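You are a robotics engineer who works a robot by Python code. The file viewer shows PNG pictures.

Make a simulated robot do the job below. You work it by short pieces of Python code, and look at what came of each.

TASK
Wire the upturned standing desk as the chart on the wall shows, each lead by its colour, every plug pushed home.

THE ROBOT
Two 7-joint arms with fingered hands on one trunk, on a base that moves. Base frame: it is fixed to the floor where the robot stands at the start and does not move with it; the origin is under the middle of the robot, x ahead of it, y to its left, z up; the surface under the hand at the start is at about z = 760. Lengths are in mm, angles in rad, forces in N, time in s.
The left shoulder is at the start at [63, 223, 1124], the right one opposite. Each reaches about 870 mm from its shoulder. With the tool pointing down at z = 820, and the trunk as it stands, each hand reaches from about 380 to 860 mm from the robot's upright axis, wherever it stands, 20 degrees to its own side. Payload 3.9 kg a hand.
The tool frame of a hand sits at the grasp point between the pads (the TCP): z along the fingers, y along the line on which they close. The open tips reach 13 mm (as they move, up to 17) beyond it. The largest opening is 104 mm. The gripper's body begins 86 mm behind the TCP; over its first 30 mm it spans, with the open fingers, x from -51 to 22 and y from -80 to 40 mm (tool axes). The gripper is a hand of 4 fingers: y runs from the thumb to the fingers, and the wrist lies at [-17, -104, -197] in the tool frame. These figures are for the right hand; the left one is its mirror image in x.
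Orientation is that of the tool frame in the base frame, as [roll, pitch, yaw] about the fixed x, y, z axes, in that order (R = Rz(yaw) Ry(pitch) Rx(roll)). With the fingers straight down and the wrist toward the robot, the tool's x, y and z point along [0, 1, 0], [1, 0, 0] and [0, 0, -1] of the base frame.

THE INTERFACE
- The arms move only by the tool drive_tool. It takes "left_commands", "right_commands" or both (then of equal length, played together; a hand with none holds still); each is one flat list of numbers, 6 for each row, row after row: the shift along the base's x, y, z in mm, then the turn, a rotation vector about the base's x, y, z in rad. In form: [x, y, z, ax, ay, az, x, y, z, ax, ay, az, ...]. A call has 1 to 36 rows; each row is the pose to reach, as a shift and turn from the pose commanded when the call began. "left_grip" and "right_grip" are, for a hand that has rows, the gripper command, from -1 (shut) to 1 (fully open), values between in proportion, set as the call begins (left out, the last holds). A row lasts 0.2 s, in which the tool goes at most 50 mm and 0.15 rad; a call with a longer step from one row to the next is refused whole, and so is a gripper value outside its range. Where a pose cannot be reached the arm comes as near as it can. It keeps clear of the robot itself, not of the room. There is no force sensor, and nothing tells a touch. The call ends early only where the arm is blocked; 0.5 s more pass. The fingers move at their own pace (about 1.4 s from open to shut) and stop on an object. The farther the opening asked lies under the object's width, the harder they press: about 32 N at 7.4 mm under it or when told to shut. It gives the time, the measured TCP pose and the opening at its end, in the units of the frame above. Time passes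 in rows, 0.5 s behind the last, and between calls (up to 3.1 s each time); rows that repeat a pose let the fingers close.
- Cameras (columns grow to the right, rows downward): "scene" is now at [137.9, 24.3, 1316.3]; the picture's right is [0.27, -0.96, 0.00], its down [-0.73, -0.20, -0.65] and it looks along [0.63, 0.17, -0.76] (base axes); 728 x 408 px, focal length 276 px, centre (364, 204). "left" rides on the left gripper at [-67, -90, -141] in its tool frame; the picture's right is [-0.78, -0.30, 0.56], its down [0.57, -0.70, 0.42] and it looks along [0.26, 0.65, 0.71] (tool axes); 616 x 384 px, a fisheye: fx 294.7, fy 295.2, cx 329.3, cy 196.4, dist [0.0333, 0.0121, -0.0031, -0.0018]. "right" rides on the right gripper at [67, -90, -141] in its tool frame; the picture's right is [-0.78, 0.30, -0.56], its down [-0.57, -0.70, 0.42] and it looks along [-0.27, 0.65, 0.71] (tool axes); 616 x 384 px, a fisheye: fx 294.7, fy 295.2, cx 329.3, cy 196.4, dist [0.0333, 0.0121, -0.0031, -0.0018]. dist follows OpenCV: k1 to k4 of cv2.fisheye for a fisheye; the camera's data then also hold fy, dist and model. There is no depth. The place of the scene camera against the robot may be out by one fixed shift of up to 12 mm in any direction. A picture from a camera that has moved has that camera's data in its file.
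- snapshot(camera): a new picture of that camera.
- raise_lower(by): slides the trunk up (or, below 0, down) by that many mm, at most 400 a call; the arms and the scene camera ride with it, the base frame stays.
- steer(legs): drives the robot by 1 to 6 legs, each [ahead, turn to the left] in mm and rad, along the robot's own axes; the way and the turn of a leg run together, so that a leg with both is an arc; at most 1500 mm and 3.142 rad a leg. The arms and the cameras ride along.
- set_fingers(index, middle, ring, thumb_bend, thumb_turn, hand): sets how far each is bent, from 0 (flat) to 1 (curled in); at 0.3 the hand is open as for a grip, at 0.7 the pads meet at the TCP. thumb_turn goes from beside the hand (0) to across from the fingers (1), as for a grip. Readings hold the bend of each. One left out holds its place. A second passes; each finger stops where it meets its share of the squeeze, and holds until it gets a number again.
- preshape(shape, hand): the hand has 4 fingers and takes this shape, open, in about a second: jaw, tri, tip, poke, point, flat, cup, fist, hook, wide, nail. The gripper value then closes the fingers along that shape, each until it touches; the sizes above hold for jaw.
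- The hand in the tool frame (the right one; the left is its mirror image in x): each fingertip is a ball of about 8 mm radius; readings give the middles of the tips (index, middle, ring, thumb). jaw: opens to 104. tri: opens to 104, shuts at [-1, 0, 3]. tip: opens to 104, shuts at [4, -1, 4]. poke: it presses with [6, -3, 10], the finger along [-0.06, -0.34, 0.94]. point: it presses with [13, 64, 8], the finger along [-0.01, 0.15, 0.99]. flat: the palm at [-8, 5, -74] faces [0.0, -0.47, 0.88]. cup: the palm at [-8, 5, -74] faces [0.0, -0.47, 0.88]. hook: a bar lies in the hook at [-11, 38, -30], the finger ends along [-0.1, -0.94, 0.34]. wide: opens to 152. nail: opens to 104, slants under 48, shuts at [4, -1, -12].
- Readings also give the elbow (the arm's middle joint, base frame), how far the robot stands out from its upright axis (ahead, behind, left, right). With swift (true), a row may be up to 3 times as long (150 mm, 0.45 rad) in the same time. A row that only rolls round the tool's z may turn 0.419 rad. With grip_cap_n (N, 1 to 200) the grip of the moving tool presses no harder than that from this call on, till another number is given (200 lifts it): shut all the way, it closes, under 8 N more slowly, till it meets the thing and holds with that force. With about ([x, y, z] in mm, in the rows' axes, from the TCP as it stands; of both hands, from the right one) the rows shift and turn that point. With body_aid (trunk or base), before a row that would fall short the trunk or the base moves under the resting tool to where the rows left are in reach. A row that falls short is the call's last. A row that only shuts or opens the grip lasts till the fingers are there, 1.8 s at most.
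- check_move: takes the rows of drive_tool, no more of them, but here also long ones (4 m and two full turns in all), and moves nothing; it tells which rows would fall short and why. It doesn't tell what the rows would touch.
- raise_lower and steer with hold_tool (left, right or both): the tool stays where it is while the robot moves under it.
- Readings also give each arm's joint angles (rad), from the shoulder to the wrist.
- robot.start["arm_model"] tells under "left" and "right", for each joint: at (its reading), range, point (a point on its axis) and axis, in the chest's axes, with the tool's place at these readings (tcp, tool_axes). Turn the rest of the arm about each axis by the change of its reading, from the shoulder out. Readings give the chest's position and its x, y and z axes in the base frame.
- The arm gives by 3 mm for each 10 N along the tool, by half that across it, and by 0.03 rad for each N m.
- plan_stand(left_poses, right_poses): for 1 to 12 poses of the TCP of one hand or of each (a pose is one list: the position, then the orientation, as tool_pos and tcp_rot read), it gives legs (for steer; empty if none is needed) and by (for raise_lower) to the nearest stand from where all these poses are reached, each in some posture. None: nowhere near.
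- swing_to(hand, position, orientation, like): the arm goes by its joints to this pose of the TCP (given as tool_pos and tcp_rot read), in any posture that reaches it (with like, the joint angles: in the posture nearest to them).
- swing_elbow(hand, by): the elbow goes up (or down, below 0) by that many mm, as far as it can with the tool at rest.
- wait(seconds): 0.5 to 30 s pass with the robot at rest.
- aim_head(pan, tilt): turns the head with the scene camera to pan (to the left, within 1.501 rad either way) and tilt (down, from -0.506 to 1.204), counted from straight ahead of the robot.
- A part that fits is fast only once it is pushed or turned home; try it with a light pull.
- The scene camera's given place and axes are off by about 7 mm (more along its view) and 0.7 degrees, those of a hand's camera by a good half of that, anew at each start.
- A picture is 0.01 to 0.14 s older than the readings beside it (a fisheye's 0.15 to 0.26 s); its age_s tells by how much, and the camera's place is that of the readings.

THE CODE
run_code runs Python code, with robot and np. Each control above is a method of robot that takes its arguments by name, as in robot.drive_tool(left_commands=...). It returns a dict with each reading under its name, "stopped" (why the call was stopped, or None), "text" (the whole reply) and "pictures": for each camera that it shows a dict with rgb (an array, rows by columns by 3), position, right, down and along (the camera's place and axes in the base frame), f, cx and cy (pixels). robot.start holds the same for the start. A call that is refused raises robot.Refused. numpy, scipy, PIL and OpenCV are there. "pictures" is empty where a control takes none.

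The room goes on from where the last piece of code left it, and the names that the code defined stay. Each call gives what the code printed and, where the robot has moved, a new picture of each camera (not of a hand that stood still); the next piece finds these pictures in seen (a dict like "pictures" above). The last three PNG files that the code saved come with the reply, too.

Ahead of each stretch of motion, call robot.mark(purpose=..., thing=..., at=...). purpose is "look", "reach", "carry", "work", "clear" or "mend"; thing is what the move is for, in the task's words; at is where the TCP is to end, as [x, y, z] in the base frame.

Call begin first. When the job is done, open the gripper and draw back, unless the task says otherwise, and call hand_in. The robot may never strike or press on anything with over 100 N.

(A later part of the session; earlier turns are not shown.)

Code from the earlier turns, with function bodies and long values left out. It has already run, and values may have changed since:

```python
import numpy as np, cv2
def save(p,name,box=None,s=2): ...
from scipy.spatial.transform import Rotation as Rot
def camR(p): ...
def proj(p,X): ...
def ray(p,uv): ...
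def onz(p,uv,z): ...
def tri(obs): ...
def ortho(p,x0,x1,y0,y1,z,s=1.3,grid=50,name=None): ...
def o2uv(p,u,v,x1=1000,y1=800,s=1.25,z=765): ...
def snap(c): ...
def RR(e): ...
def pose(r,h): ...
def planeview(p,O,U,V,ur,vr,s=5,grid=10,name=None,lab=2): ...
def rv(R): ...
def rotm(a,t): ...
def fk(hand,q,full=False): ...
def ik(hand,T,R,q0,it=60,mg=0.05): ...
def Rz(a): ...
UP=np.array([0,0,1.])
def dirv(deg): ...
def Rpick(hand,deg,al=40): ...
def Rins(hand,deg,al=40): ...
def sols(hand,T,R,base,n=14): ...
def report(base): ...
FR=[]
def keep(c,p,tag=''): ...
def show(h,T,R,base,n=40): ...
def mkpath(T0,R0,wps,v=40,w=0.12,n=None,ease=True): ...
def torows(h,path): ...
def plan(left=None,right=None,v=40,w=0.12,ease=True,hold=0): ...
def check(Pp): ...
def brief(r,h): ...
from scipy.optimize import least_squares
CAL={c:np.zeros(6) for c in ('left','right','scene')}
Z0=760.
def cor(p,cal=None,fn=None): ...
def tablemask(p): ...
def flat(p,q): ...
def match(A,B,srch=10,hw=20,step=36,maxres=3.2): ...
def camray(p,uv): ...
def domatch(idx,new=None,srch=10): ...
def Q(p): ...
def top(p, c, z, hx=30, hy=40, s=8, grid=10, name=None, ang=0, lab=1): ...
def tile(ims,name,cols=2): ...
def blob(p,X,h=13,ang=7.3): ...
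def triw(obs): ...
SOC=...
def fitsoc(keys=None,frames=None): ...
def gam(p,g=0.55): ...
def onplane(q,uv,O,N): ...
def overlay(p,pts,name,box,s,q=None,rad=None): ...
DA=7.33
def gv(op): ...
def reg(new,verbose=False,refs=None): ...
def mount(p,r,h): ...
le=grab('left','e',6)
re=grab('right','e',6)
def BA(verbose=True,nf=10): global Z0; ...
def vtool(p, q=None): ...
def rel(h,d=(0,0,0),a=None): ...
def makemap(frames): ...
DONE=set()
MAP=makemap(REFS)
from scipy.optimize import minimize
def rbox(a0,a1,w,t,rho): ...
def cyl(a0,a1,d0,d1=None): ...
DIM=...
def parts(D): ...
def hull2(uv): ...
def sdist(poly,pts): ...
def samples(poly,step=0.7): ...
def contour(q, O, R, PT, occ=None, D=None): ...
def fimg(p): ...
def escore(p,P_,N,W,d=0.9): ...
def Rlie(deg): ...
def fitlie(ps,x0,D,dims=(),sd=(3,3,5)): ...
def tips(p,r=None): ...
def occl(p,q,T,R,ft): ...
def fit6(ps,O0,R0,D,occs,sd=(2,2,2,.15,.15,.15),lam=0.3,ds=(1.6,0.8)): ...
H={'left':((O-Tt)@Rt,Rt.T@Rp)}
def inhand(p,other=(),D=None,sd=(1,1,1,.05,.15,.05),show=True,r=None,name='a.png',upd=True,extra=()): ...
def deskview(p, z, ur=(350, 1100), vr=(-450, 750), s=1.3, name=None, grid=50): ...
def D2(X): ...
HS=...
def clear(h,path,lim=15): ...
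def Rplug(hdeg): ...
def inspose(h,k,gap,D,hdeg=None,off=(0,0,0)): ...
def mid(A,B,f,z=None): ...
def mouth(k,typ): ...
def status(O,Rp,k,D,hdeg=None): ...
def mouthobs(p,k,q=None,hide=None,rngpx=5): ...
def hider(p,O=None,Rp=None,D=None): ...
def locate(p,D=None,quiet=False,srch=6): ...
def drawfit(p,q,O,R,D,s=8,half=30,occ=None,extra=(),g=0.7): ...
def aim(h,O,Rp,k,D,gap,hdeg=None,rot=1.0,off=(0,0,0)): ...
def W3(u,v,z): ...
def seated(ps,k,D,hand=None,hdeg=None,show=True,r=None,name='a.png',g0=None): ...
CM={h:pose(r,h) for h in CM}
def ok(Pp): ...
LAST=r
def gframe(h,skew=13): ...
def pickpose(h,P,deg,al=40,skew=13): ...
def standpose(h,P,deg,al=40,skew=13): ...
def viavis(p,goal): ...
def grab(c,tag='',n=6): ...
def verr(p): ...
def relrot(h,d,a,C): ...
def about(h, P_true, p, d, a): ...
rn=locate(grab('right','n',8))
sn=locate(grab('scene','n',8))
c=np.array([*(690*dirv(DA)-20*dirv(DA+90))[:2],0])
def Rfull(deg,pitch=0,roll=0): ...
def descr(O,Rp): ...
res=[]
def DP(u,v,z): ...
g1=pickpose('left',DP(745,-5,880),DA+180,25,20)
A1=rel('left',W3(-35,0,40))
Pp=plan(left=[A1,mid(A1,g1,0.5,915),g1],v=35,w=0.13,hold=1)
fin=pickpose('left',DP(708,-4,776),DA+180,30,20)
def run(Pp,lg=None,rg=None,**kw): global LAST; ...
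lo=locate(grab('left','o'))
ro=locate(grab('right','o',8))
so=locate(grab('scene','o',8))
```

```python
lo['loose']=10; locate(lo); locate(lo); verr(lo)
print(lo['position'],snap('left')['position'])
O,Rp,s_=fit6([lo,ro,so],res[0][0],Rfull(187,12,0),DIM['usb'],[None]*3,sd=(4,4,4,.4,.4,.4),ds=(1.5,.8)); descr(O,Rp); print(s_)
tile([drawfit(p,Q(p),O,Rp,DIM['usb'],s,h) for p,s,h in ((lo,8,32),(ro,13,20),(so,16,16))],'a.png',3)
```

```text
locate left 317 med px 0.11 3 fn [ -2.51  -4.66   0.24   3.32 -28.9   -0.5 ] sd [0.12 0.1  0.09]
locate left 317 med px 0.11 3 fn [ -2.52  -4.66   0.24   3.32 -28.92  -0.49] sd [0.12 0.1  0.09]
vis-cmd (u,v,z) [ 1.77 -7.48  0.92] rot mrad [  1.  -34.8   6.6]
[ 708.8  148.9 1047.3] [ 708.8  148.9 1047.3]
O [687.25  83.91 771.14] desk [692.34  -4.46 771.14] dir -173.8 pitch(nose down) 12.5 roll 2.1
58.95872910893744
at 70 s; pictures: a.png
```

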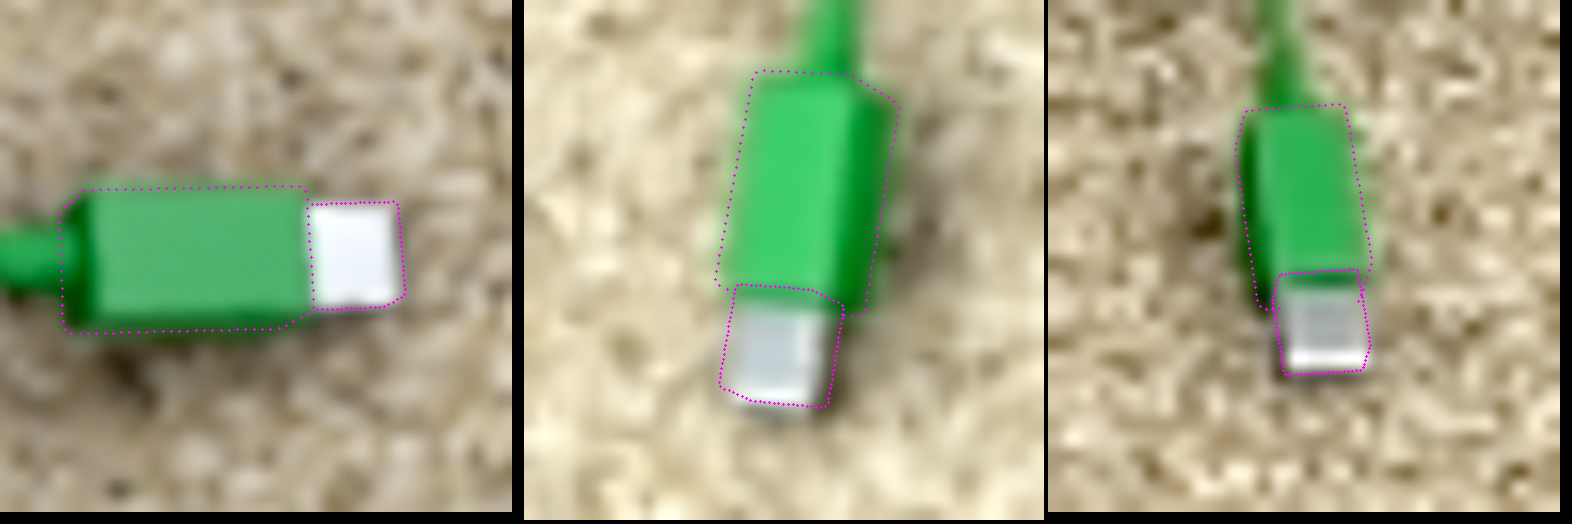

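```python
def grasp(h,O,Rp,al=40,back=17,toff=0,skew=20,up=0):
    a,t=Rp[:,0],Rp[:,2]; A=np.radians(al); z=a*np.sin(A)-t*np.cos(A); x=(a*np.cos(A)+t*np.sin(A))*(-1 if h=='left' else 1)
    g0,G=gframe(h,skew); R=np.array([x,np.cross(z,x),z]).T@G.T
    return O-a*back+t*toff+UP*up-R@g0,R
def settle(h,tag,D=None,n=6):
    global LAST
    p=locate(grab(h,tag,n),D)
    if np.abs(p['fn'][3:]).max()>0.007 or np.abs(p['fn'][:3]).max()>4:
        LAST=robot.wait(seconds=0.5); p=locate(grab(h,tag,n),D)
    verr(p); return p
O2,Rp2=O,Rp
gp=grasp('left',O2,Rp2,43,up=16); Pp=plan(left=[(gp[0]+W3(0,0,25),gp[1]),gp],v=25,hold=1); clear('left',Pp['left']+[grasp('left',O2,Rp2,43)],15); assert ok(Pp)
r=run(Pp,lg=gv(27))
lp=settle('left','p'); rp=locate(grab('right','p'))
T,R=vtool(lp); occs=[occl(p,Q(p),T,R,LAST['left_fingertips']) for p in (lp,rp)]
O,Rp,s_=fit6([lp,rp],O2,Rp2,DIM['usb'],occs,sd=(3,3,3,.2,.2,.2),ds=(1.5,.8)); descr(O,Rp); print(s_,[(x-O)@Rp for x in np.array(tips(lp))[[0,3]]])
tile([drawfit(p,Q(p),O,Rp,DIM['usb'],s,h,oc) for p,s,h,oc in ((lp,7,50,occs[0]),(rp,13,26,occs[1]))],'a.png')
```

```text
clear left [(5.0, ('ringPIP', 'CONTROL'), 7), (14.5, ('idxDIP', 'desk'), 7), (14.8, ('ringDIP', 'CONTROL'), 7)]
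left pos [709.2  84.7 792.2] err [ 0.67 -1.85  0.09] rot err mrad [4. 0. 5.] open 28.0 idx [-8.7 20.7  5.6] thumb [  0.7 -22.9   2.9] elbow [522.0, 452.7, 943.9] q [0.864, 0.688, -0.709, 1.496, 1.583, -1.267, 0.017] chest z 1066.4
locate left 306 med px 0.13 3 fn [-3.82 -4.89 -0.68  0.23 -1.72  1.12] sd [0.07 0.06 0.08]
locate left 307 med px 0.13 3 fn [-2.74 -3.99 -0.94  0.47 -1.44  1.47] sd [0.07 0.06 0.08]
vis-cmd (u,v,z) [-1.41 -4.11 -0.5 ] rot mrad [ 4.8 -2.2  6.9]
locate right 327 med px 0.04 3 fn [ 1.29  1.22  1.27 -1.14  0.55 -1.64] sd [0.18 0.15 0.15]
O [687.68  83.09 769.44] desk [692.66  -5.32 769.44] dir -172.6 pitch(nose down) 19.7 roll 12.4
56.741331927525295 [array([-21.29,  28.12,   6.89]), array([-18.91, -14.45,  20.25])]
at 73 s; pictures: scene, left, a.png
```

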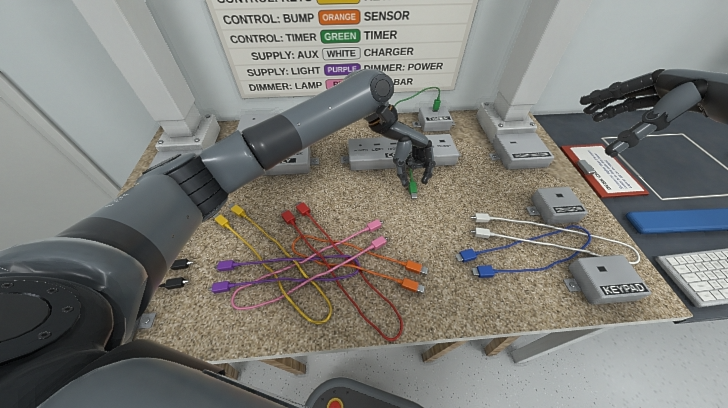

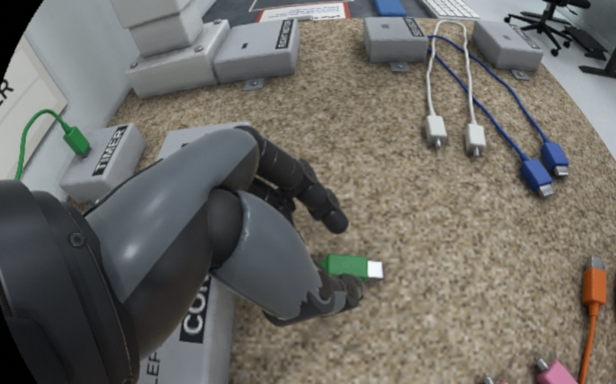

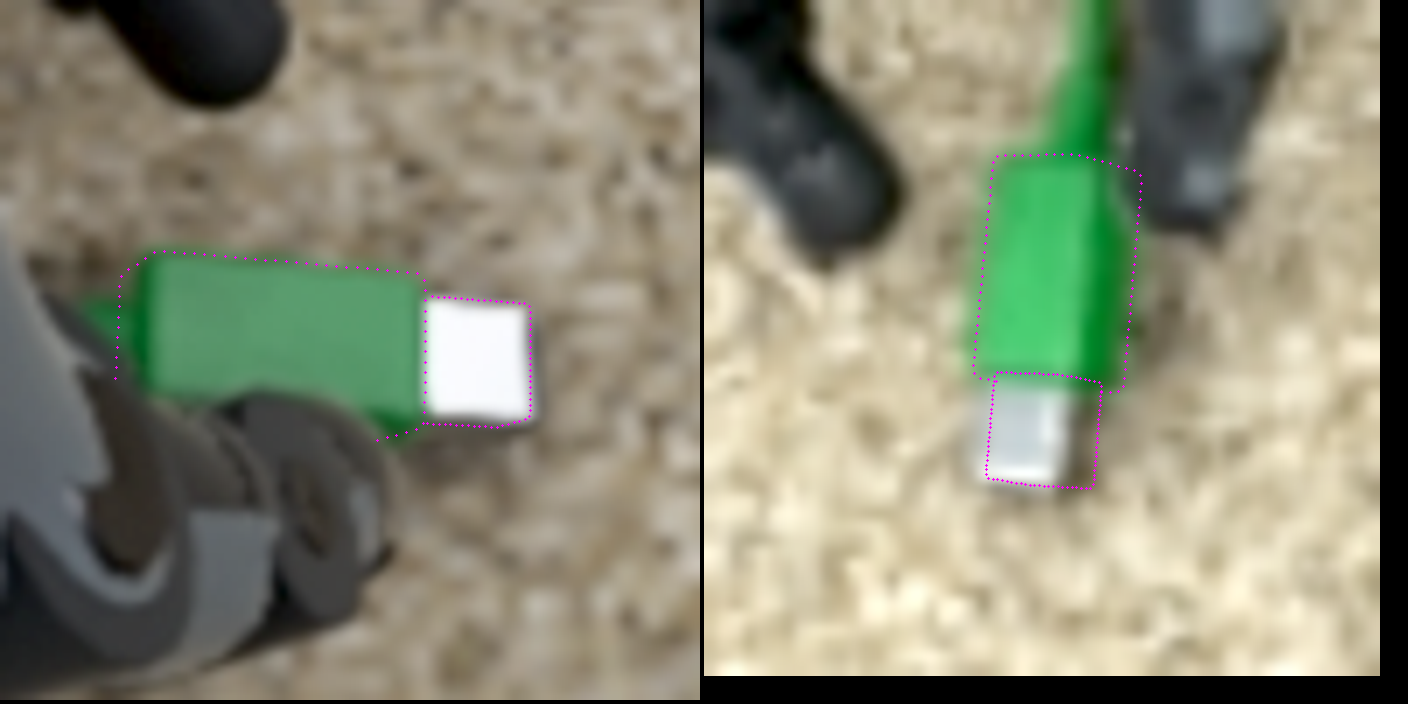

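```python
pts=tips(lp); print([D2(x) for x in (pts[0],pts[3])],[(x-O2)@Rp2 for x in (pts[0],pts[3])])
uv=proj(Q(rp),pts[0]).round().astype(int)
tile([overlay(gam(lp),pts,None,(300,190,400,320),7,rad=7.3),overlay(gam(rp),pts,None,(uv[0]-50,uv[1]-35,uv[0]+25,uv[1]+45),11,rad=7.3)],'a.png')
seated([lp,rp,ro],'TIMER',DIM['usb'],name='b.png');
```

```text
[array([708.46, -31.28, 788.64]), array([704.83,  13.17, 791.5 ])] [array([-20.02,  26.99,  12.49]), array([-16.25, -17.2 ,  17.91])]
TIMER GAP body-box 4.82 offset [-0.04 -0.14] lean about u,v,z [2.57 0.39 0.11] score 66
at 73 s; pictures: a.png, b.png
```

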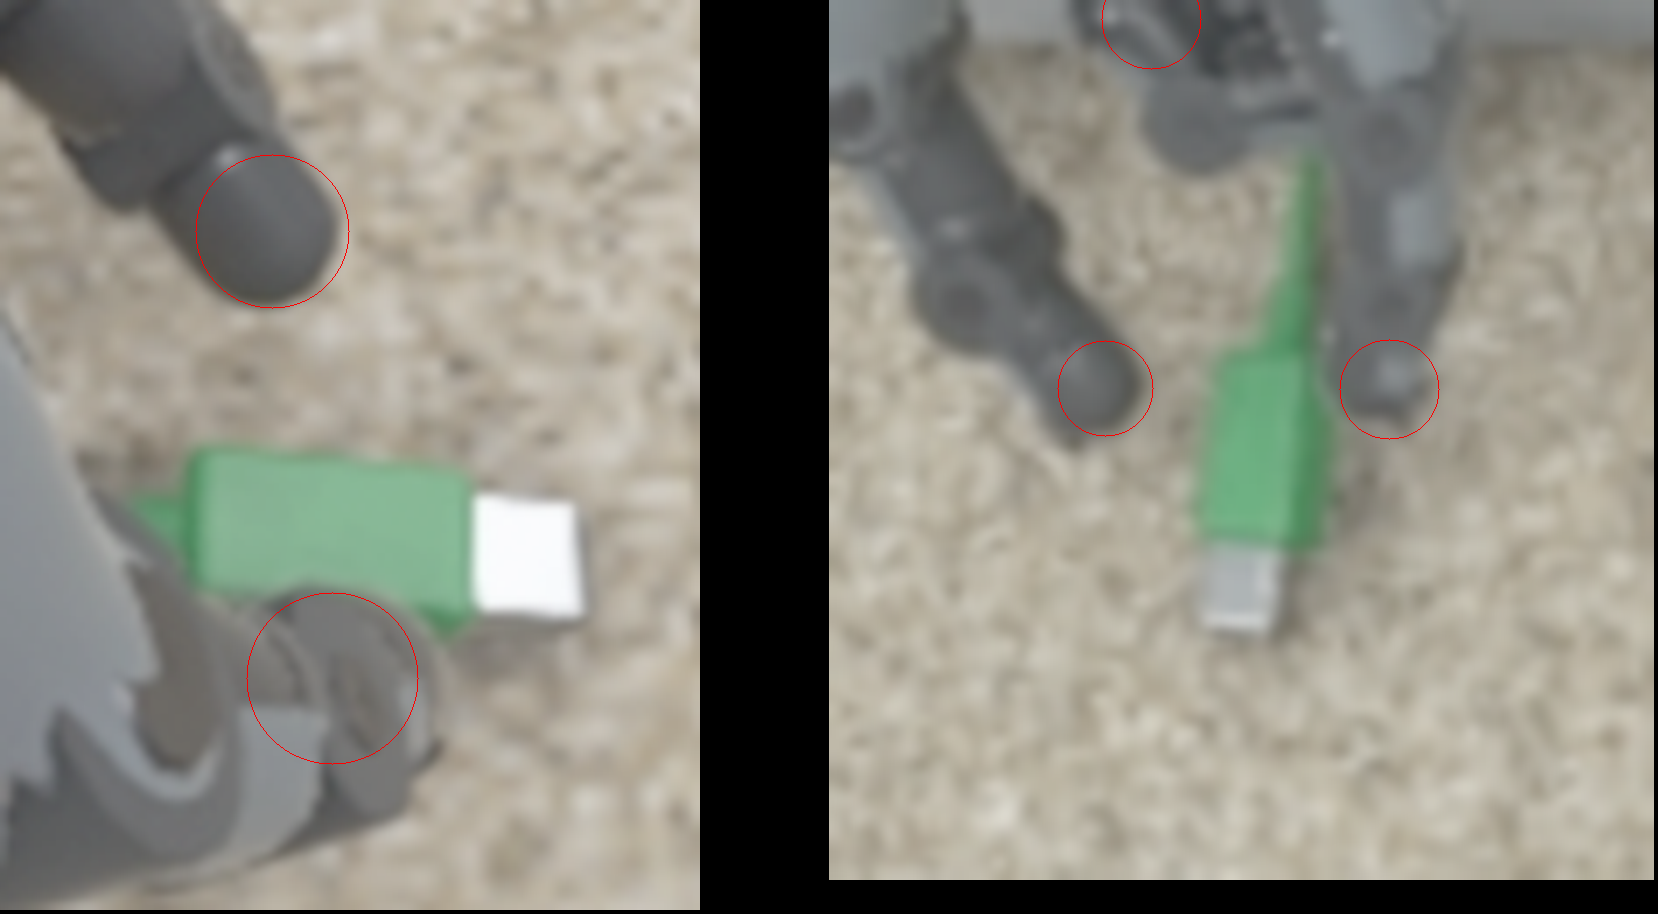

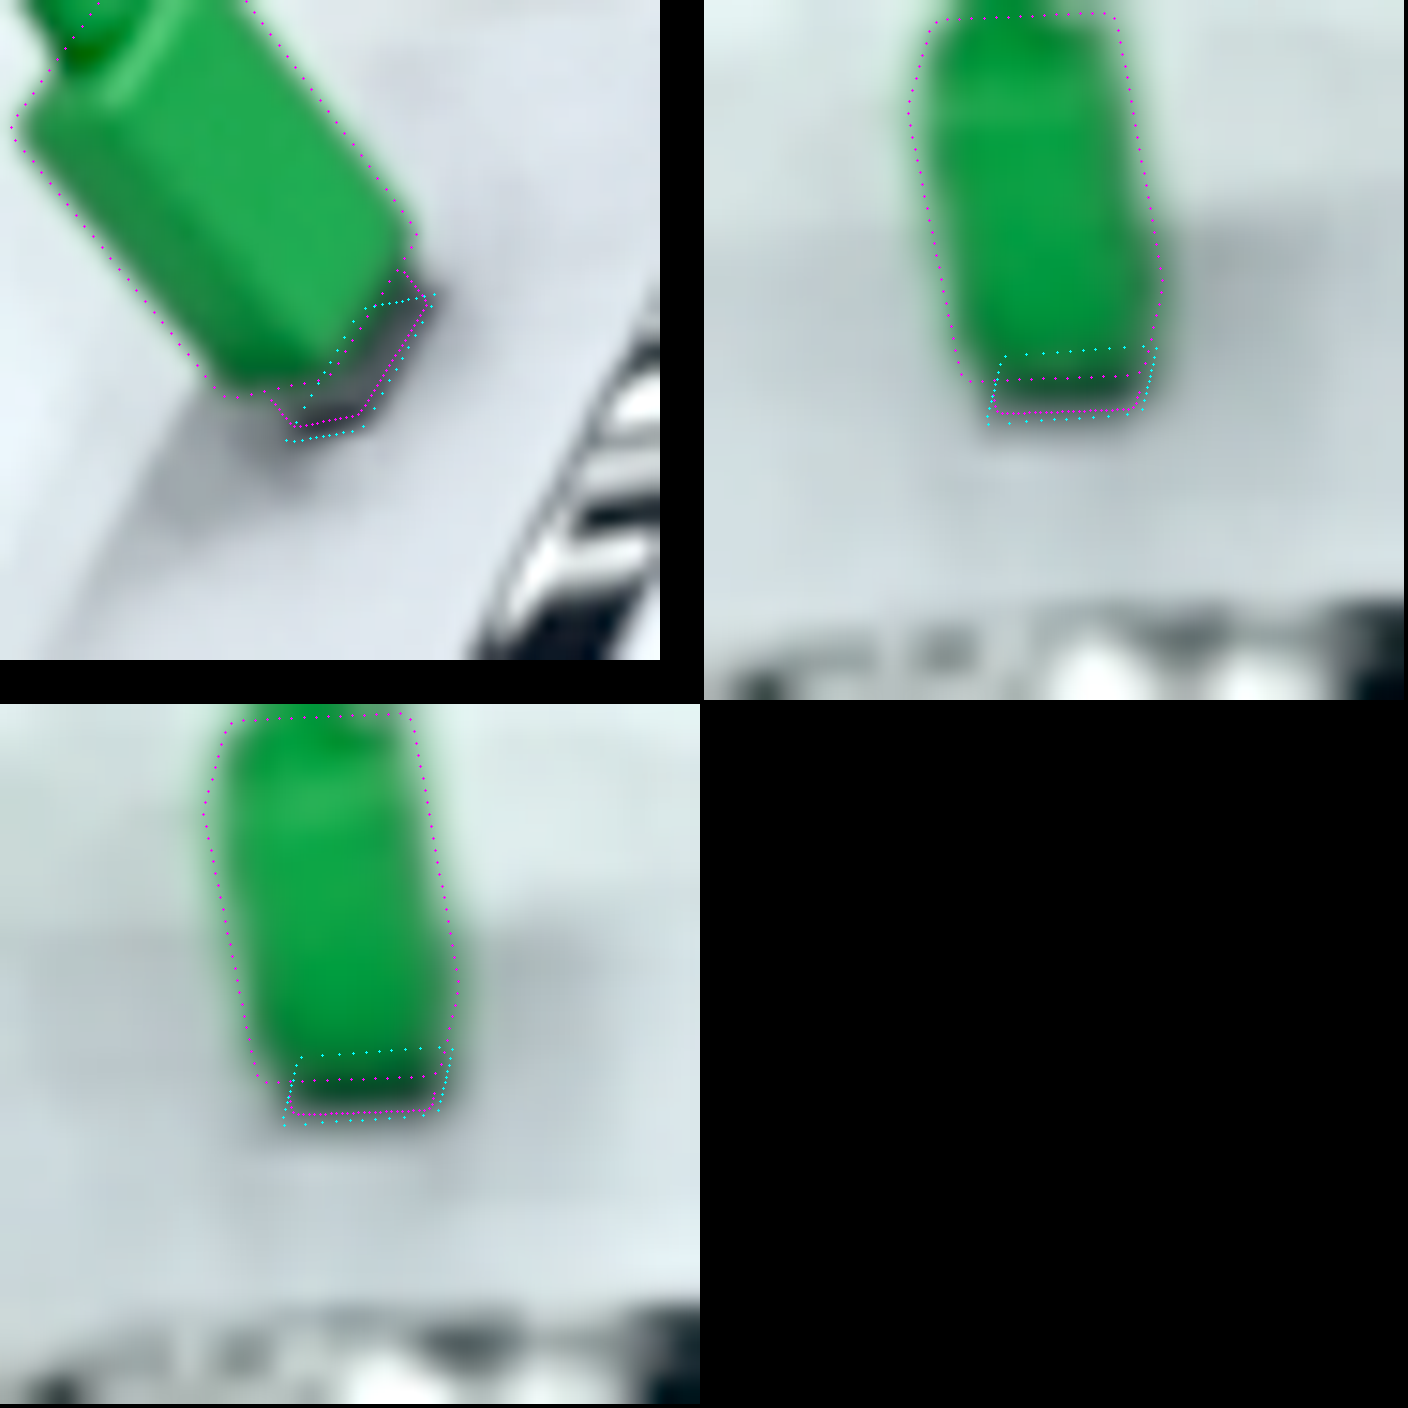

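```python
def recal(apply=True):
    fr=[p for p in FR if 'fn' in p and p.get('loose',1)==1 and p['tag'] not in ('a','b','c','o')]
    # drop repeats of one pose
    use=[]
    for p in fr:
        same=[u for u in use if u['cam']==p['cam'] and np.linalg.norm(u['position']-p['position'])<25 and np.linalg.norm(rv(camR(u)@camR(p).T))<0.15]
        if len(same)<2: use.append(p)
    TQ=[Q(p) for p in use]; cams=['left','right','scene']; sc=np.array([1,1,1,1e-3,1e-3,1e-3]); C0=np.array([700,150,800.])
    def f(x,full=False):
        Rm=Rot.from_rotvec(x[21:24]*1e-3).as_matrix(); out=[]
        for p,q in zip(use,TQ):
            k=cams.index(p['cam']); g=cor(p,x[6*k:6*k+6]*sc); pos=Rm@(g['position']-C0)+C0+x[18:21]
            out.append(np.r_[q['position']-pos,rv(camR(q).T@camR(g)@Rm.T)*1e3])
        if full: return np.array(out)
        return np.r_[(np.array(out)/[.9,.9,.9,1.4,1.4,1.4]).ravel(),x[:18]/8]
    s=least_squares(f,np.r_[np.concatenate([CAL[c]/sc for c in cams]),np.zeros(6)],loss='soft_l1',f_scale=1.5); sd=np.sqrt(np.diag(np.linalg.inv(s.jac.T@s.jac)))
    for k,c in enumerate(cams): print(c,sum(p['cam']==c for p in use),'old',CAL[c]/sc,'new',s.x[6*k:6*k+6],'+-',sd[6*k:6*k+6])
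    print('map-base',s.x[18:],sd[18:],'rms',f(s.x,True).std(0))
    if apply:
        allq=[(p,Q(p)) for p in FR if 'fn' in p]
        for k,c in enumerate(cams): CAL[c]=s.x[6*k:6*k+6]*sc
        for p,q in allq:
            g=cor(p); p['fn']=np.r_[q['position']-g['position'],rv(camR(q).T@camR(g))]
    return s.x
x=recal(); 
pts=tips(lp); print([D2(x) for x in (pts[0],pts[3])],[(x-O2)@Rp2 for x in (pts[0],pts[3])]); verr(lp)
pe=tips(le,{'left_fingertips':[[-8.9,19.7,4.],[11.4,-3.8,-46.6],[30.1,-6.7,-53.9],[0,-21.5,3.1]]})
tile([overlay(gam(lp),pts,None,(300,190,400,320),6,rad=7),overlay(gam(rp),pts,None,(uv[0]-50,uv[1]-35,uv[0]+25,uv[1]+45),10,rad=7),overlay(gam(le),pe,None,(300,190,400,320),6,rad=7),overlay(gam(re),pe,None,(125,260,200,340),10,rad=7)],'a.png')
```

```text
left 15 old [-1.63  0.94 -1.66  1.45  3.25 -6.  ] new [-1.04 -0.31  2.02  1.11  3.86 -6.89] +- [0.39 0.36 0.65 0.55 0.55 0.88]
right 4 old [ -2.     4.3  -11.54   0.66  -1.29   4.42] new [-2.15  2.94 -8.47  1.15 -2.42  4.02] +- [0.63 0.62 0.77 0.95 0.86 1.09]
scene 4 old [-3.32  5.61  5.12 -3.28 -3.91  4.43] new [-3.16  4.67  8.22 -3.15 -4.78  3.73] +- [0.78 0.67 0.77 0.99 0.86 1.03]
map-base [-3.05  0.48  1.87  0.43  0.19  1.12] [0.51 0.45 0.48 0.67 0.63 0.66] rms [0.53 0.85 0.61 1.12 0.93 0.98]
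[array([708.82, -28.11, 790.97]), array([705.18,  16.33, 793.85])] [array([-20.82,  23.9 ,  14.82]), array([-17.04, -20.29,  20.26])]
vis-cmd (u,v,z) [-1.06 -0.95  1.83] rot mrad [ 5.1 -1.2  7.3]
at 73 s; pictures: a.png
```

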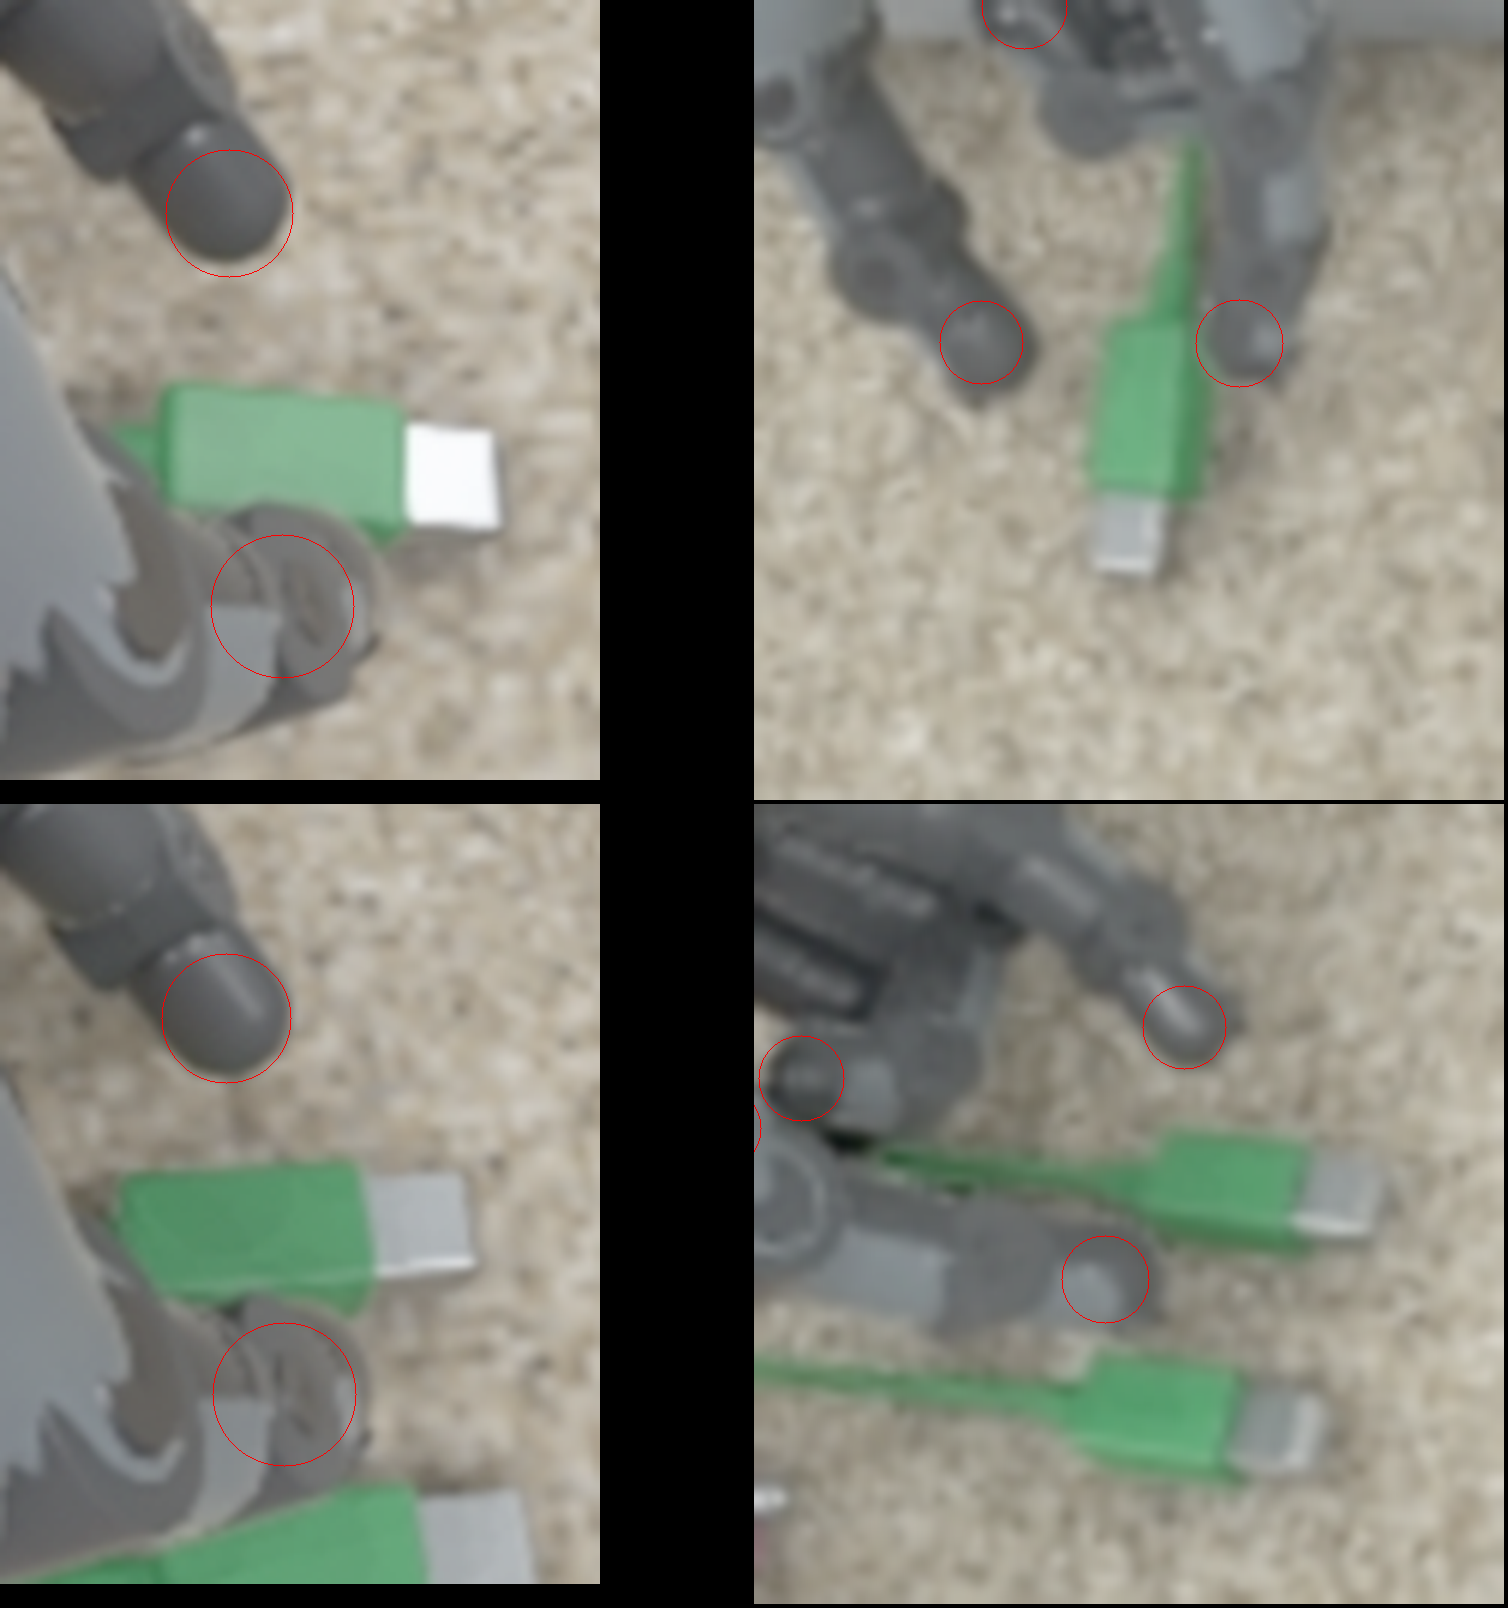

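```python
def setcal(c,val):
    allq=[(p,Q(p)) for p in FR if 'fn' in p and p['cam']==c]; CAL[c]=np.array(val)*[1,1,1,1e-3,1e-3,1e-3]
    for p,q in allq:
        g=cor(p); p['fn']=np.r_[q['position']-g['position'],rv(camR(q).T@camR(g))]
setcal('left',[-1.3,0.25,0.35,1.27,3.6,-6.5])
pts=tips(lp); print([(x-O2)@Rp2 for x in (pts[0],pts[3])]); verr(lp)
goal=grasp('left',O2,Rp2,43,toff=0.5); g=viavis(lp,goal)
Pp=plan(left=[(g[0]+UP*9,g[1]),g],v=7); assert ok(Pp); r=run(Pp)
r=run(plan(left=[rel('left')],hold=1),lg=-1,grip_cap_n=25)
lq=settle('left','q'); rq=locate(grab('right','q'))
T,R=vtool(lq); H['left']=((O2-T)@R,R.T@Rp2)
O,Rp=inhand(lq,[rq],DIM['usb'],sd=(2,2,2,.1,.1,.1)); descr(O,Rp)
```

```text
[array([-20.46,  25.3 ,  13.76]), array([-16.68, -18.89,  19.19])]
vis-cmd (u,v,z) [-1.22 -2.38  0.77] rot mrad [ 5.  -1.6  7.2]
left pos [709.   88.4 775.5] err [-0.32 -0.68 -0.33] rot err mrad [ 0. -2.  5.] open 28.0 idx [-8.7 20.7  5.6] thumb [  0.7 -22.9   2.9] elbow [518.0, 454.2, 938.2] q [0.843, 0.675, -0.714, 1.471, 1.581, -1.251, -0.026] chest z 1066.4
left pos [709.8  86.1 779.9] err [ 0.48 -2.98  4.07] rot err mrad [-3. -6.  3.] open 6.2 idx [-6.1  3.1  2.7] thumb [  5.5 -10.9   1.2] elbow [523.7, 450.1, 940.5] q [0.848, 0.677, -0.71, 1.473, 1.585, -1.255, -0.023] chest z 1066.5
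locate left 306 med px 0.12 4 fn [-2.04 -0.33  1.63 -0.03  1.86 -0.14] sd [0.07 0.05 0.07]
vis-cmd (u,v,z) [-1.79 -2.92  6.11] rot mrad [-2.2 -3.7  6.1]
locate right 337 med px 0.04 3 fn [-2.91  0.52  1.92  0.36  0.42  1.36] sd [0.18 0.15 0.15]
score 45.5 moved in hand [-2.19 -6.49 -2.59] [ 6.68  3.2  -8.09] pads [array([-17.37,  10.72,   7.75]), array([-19.88,  -7.27,   6.03])]
O [689.29  90.56 768.85] desk [695.21   1.88 768.85] dir 178.1 pitch(nose down) 16.3 roll 6.8
at 76 s; pictures: scene, left, a.png
```

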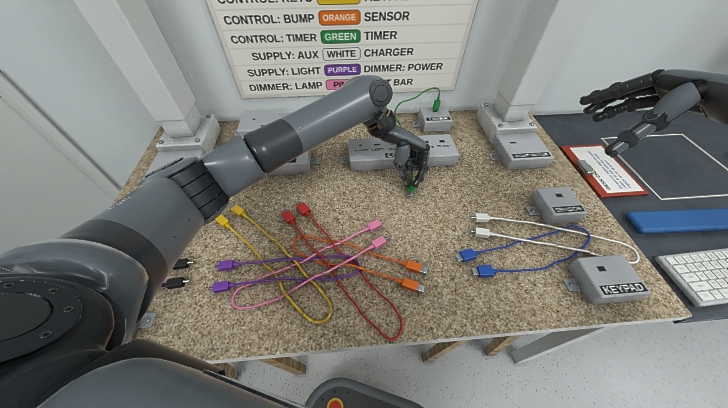

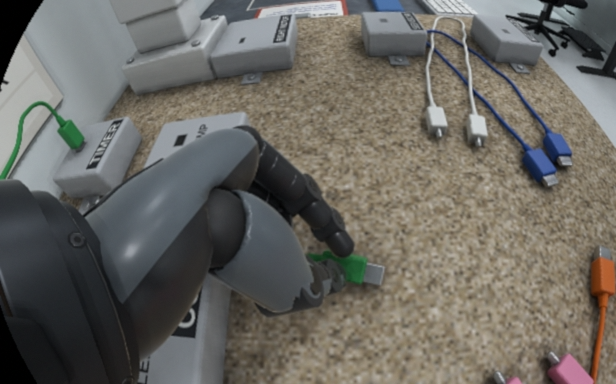

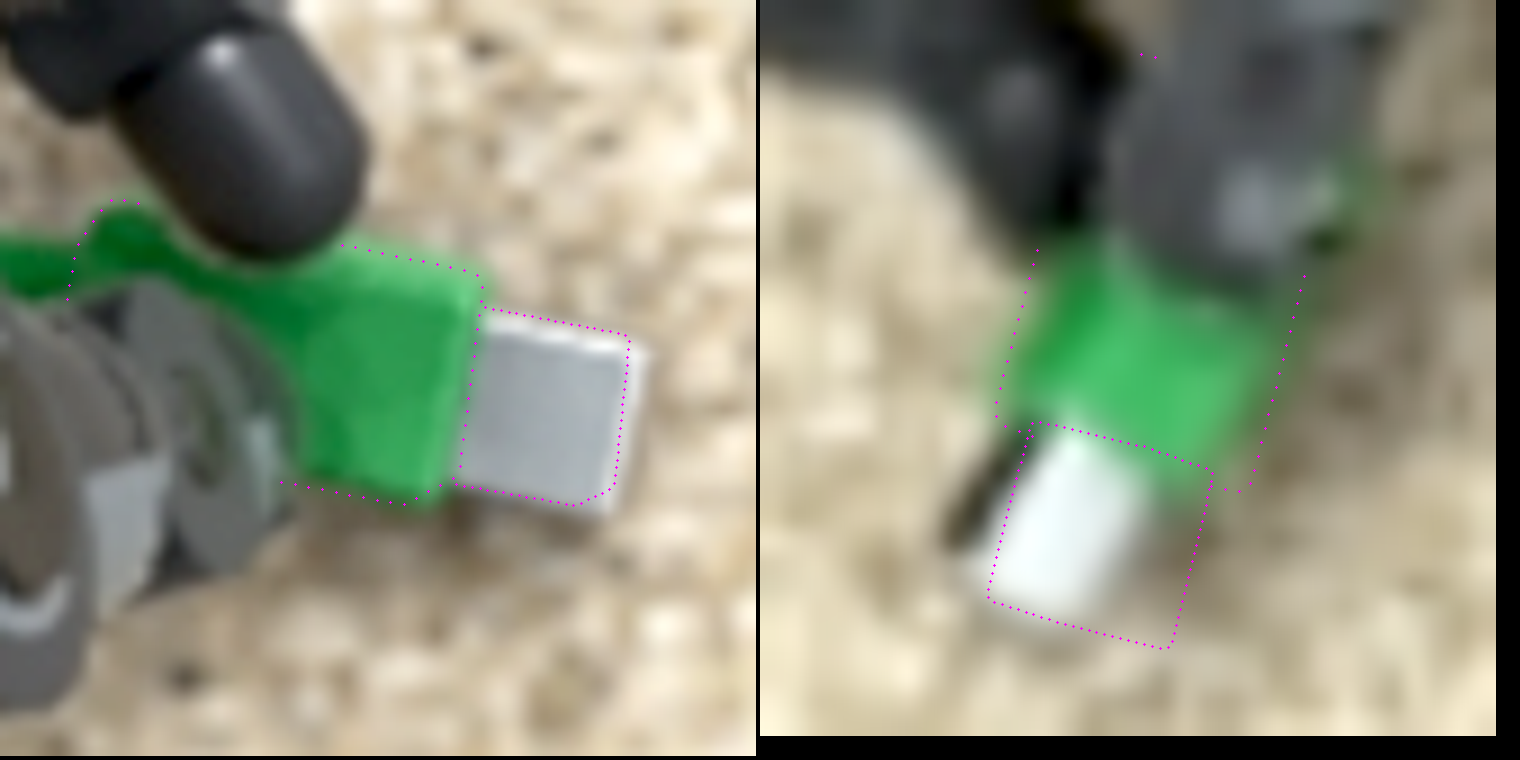

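```python
robot.mark(purpose="mend",thing="green lead, second plug: grip anew",at=[708,88,790])
r=run(plan(left=[rel('left',[0,0,4])],hold=1),lg=gv(30))
r=run(plan(left=[rel('left',[0,0,10])],v=10,hold=1))
lq=settle('left','q'); rq=locate(grab('right','q',8)); sq=locate(grab('scene','q',8))
tile([top(p,c+W3(10,15,0),772,40,35,7,ang=DA,lab=1) for p in (lq,rq,sq)],'a.png',3)
```

```text
left pos [710.7  88.7 778.7] err [ 1.38 -0.38 -1.13] rot err mrad [ 0. -2.  5.] open 33.7 idx [-9.6 25.   4.2] thumb [  0.1 -27.7   3.1] elbow [518.0, 453.6, 940.9] q [0.846, 0.679, -0.71, 1.478, 1.583, -1.257, -0.021] chest z 1067.8
left pos [710.3  87.  789.5] err [ 0.98 -2.08 -0.33] rot err mrad [ 0. -3.  4.] open 32.6 idx [-9.6 21.5  4.5] thumb [ -1.  -25.3   3.4] elbow [523.7, 455.2, 948.1] q [0.869, 0.703, -0.723, 1.491, 1.609, -1.253, -0.005] chest z 1066.4
locate left 306 med px 0.12 3 fn [-3.24 -0.57  0.71  1.16 -1.8   0.91] sd [0.07 0.06 0.08]
vis-cmd (u,v,z) [-1.28 -2.11  0.66] rot mrad [ 1.  -3.7  5.5]
locate right 329 med px 0.04 3 fn [-1.56  0.19  2.8  -0.7   0.06 -0.1 ] sd [0.18 0.14 0.15]
locate scene 547 med px 0.04 0 fn [-2.89  0.86  2.56  0.8   0.87  1.01] sd [0.19 0.2  0.13]
at 77 s; pictures: scene, left, a.png
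```

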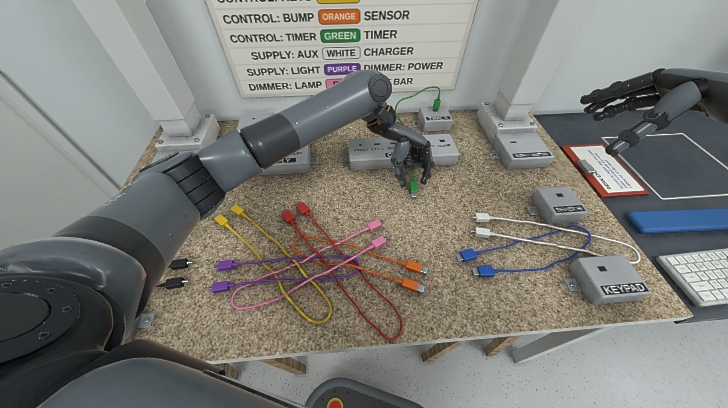

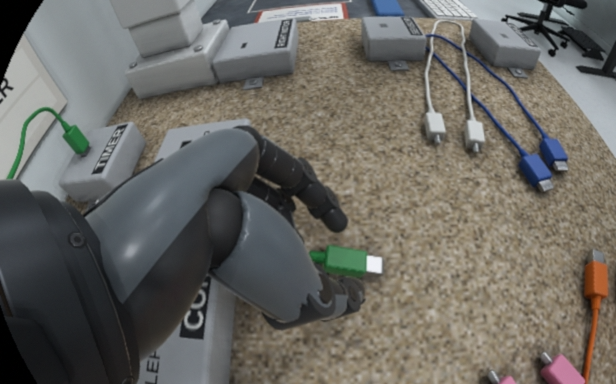

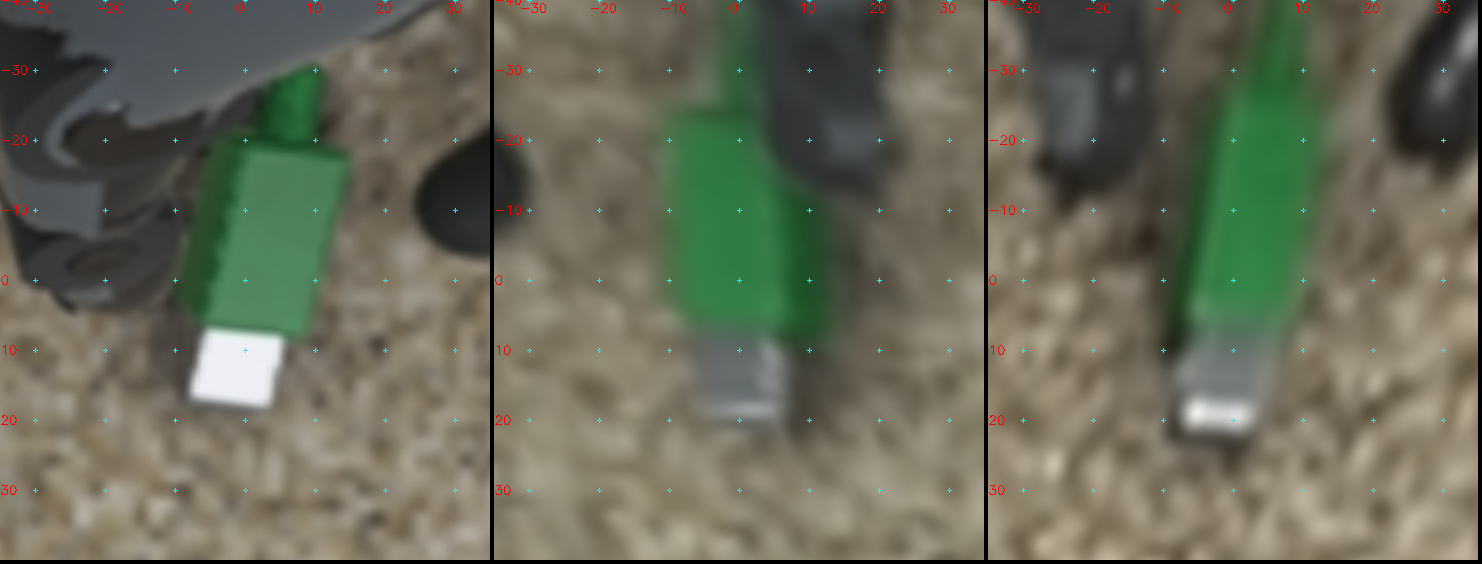

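```python
PM={'left':np.array([-1.7,0,1.0,0,0,0]),'right':np.array([-2.4,0.4,2.2,0,0,0]),'scene':np.array([-3,.6,2.3,0,0,0])}
def locate(p,D=None,quiet=False,srch=6):
    sc=np.array([1,1,1,1e-3,1e-3,1e-3]); h=p['cam']
    if 'fn' not in p: p['fn']=PM[h]*sc
    for it in range(2):
        q=Q(p); F=flat(p,q); m=match(F,MAP,srch if it==0 else 3,14,16,3.2)
        hide=None
        if D is not None: T,R=vtool(p); hide=hider(p,T+R@H[h][0],R@H[h][1],D)
        obs=[(k,mouthobs(p,k,q,hide,7 if it==0 and D is not None else 4)) for k in SOC if k not in DONE and 70<np.linalg.norm(SOC[k]-q['position'])<520]
        obs=[(k,uv) for k,uv in obs if uv is not None and np.linalg.norm(uv-proj(q,SOC[k]))<(8 if it==0 else 1.5)]
        if len(m): uv=proj(q,np.c_[m[:,:2],np.full(len(m),Z0)]); X=np.c_[m[:,2:4],np.full(len(m),Z0)]
        else: uv=np.zeros((0,2)); X=np.zeros((0,3))
        w=np.r_[np.full(len(X),1/0.3),np.full(len(obs),1/0.15)]
        if obs: uv=np.r_[uv,[u for _,u in obs]]; X=np.r_[X,[SOC[k] for k,_ in obs]]
        def f(x):
            e=(proj(cor(p,None,x*sc),X)-uv)*w[:,None]; n=np.linalg.norm(e,axis=1,keepdims=True)
            return np.r_[(e/np.sqrt(np.sqrt(1+n**2/3))).ravel(),(x-PM[h])/[1.2,1.2,1.2,2,2,2]/p.get('loose',1)]
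        s=least_squares(f,p['fn']/sc); p['fn']=s.x*sc
    e=np.linalg.norm(proj(Q(p),X)-uv,axis=1) if len(X) else np.zeros(1); sd=np.sqrt(np.diag(np.linalg.inv(s.jac.T@s.jac)))
    p['obs']=dict(obs); p['dev']=s.x-PM[h]
    if not quiet: print('locate',h,len(m),'med px',np.median(e).round(2),{k:(u-proj(Q(p),SOC[k])).round(1).tolist() for k,u in obs} if D is not None else len(obs),'dev',p['dev'].round(1),'sd',sd[:3])
    return p
def settle(h,tag,D=None,n=6):
    global LAST
    p=locate(grab(h,tag,n),D)
    if np.abs(p['dev'][3:]).max()>6 or np.abs(p['dev'][:3]).max()>4:
        p['loose']=10; LAST=robot.wait(seconds=0.5); p=locate(grab(h,tag,n),D)
    verr(p); return p
_contour=contour
def creases(q,O,R,lo,hi,rho):
    c=(q['position']-O)@R; vis=[(ax,s) for ax in range(3) for s,b in ((-1,lo[ax]),(1,hi[ax])) if (c[ax]-b)*s>0.12*np.linalg.norm(c)]
    out=[]
    for i in range(len(vis)):
        for j in range(i+1,len(vis)):
            (a1,s1),(a2,s2)=vis[i],vis[j]; a3=3-a1-a2; X=np.zeros((14,3))
            X[:,a1]=(hi[a1] if s1>0 else lo[a1])-s1*rho*.29; X[:,a2]=(hi[a2] if s2>0 else lo[a2])-s2*rho*.29; X[:,a3]=np.linspace(lo[a3]+rho+.5,hi[a3]-rho-.5,14)
            uv=proj(q,O+X@R.T); d=uv[-1]-uv[0]; L=np.linalg.norm(d)+1e-9; out.append((uv,np.tile([d[1]/L,-d[0]/L],(14,1)),np.full(14,L/13)))
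    return out
def parts(D): return rbox(-D['L'],0,D['W'],D['T'],D['rho']),(rbox(-1,D['l'],D['w'],D['t'],0.6) if D['t'] else cyl(0,D['l'],D['w'])),D
def hider(p,O=None,Rp=None,D=None):
    q=Q(p); hs=[hull2(proj(q,O+pt@Rp.T)) for pt in parts(D)[:2]]
    return lambda pts:np.any([sdist(h_,pts)<1.5 for h_ in hs],0)
def contour(q,O,R,PT,occ=None,D=None):
    P_,N,W=_contour(q,O,R,PT); D=PT[2]
    for uv,n,w in creases(q,O,R,[-D['L'],-D['W']/2,-D['T']/2],[0,D['W']/2,D['T']/2],D['rho']):
        P_=np.r_[P_,uv];N=np.r_[N,n];W=np.r_[W,w*.8]
    if occ is not None:
        C=np.array([c for c,_ in occ]); rr=np.array([x for _,x in occ]); W=W*np.clip((np.linalg.norm(P_[:,None]-C[None],axis=2)-rr).min(1),0,1)
    return P_,N,W
def fitrest(ps,x0,D,occs=None,sd=(4,4,8,8,8),ds=(2,1.2,.8),dims=()):
    # x0: x, y of the front face, direction, pitch, roll (deg); the lowest point rests on the desk
    qs=[Q(p) for p in ps]; PT0=parts(D); occs=occs or [None]*len(ps); sd=np.array(sd,float); s=np.array([1,1,3,3,3]); x0=np.array(x0,float)
    def un(x):
        y=x0+x[:5]*s; R=Rfull(*y[2:]); E=dict(D); E.update({k:D[k]+x[5+i] for i,k in enumerate(dims)}); PT=parts(E) if dims else PT0
        return np.array([y[0],y[1],Z0-(np.r_[PT[0],PT[1]]@R[2]).min()]),R,PT
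    def f(x,d):
        O,R,PT=un(x); return -np.mean([escore(p,*contour(q,O,R,PT,oc),d) for p,q,oc in zip(ps,qs,occs)])+0.3*((x[:5]*s/sd)**2).sum()+0.05*(x[5:]**2).sum()
    x=np.zeros(5+len(dims))
    for d in ds: x=minimize(f,x,args=(d,),method='Nelder-Mead',options=dict(initial_simplex=np.r_[[x],x+np.eye(len(x))*d*.7],xatol=.02,fatol=.003,maxfev=700+200*len(dims))).x
    O,R,PT=un(x); descr(O,R); print('score %.1f'%-f(x,.8),{k:round(float(PT[2][k]),2) for k in dims}); return (O,R,PT[2]) if dims else (O,R)
def occs_for(p,ps): T,R=vtool(p); return [occl(x,Q(x),T,R,p['r'][p['cam']+'_fingertips']) for x in ps]
def showfit(ps,O,Rp,D,occs=None,name='a.png'):
    ims=[]
    for x,oc in zip(ps,occs or [None]*len(ps)):
        hf=int(np.clip(27/np.linalg.norm(O-x['position'])*x['f'],13,50)); ims.append(drawfit(x,Q(x),O,Rp,D,int(290/hf),hf,oc))
    tile(ims,name,min(3,len(ims)))
o=c+W3(3,14,0); ps=[lq,rq,sq]; oc=occs_for(lq,ps)
O2,Rp2=fitrest(ps,[o[0],o[1],-177,14,0],DIM['usb'],oc); showfit(ps,O2,Rp2,DIM['usb'],oc)
print([(x-O2)@Rp2 for x in np.array(tips(lq))[[0,3]]])
```

```text
O [688.87  82.63 768.68] desk [693.78  -5.93 768.68] dir -177.9 pitch(nose down) 14.0 roll 0.7
score 54.2 {}
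[array([-22.1 ,  20.56,  15.21]), array([-12.96, -25.92,  19.93])]
at 77 s; pictures: a.png
```

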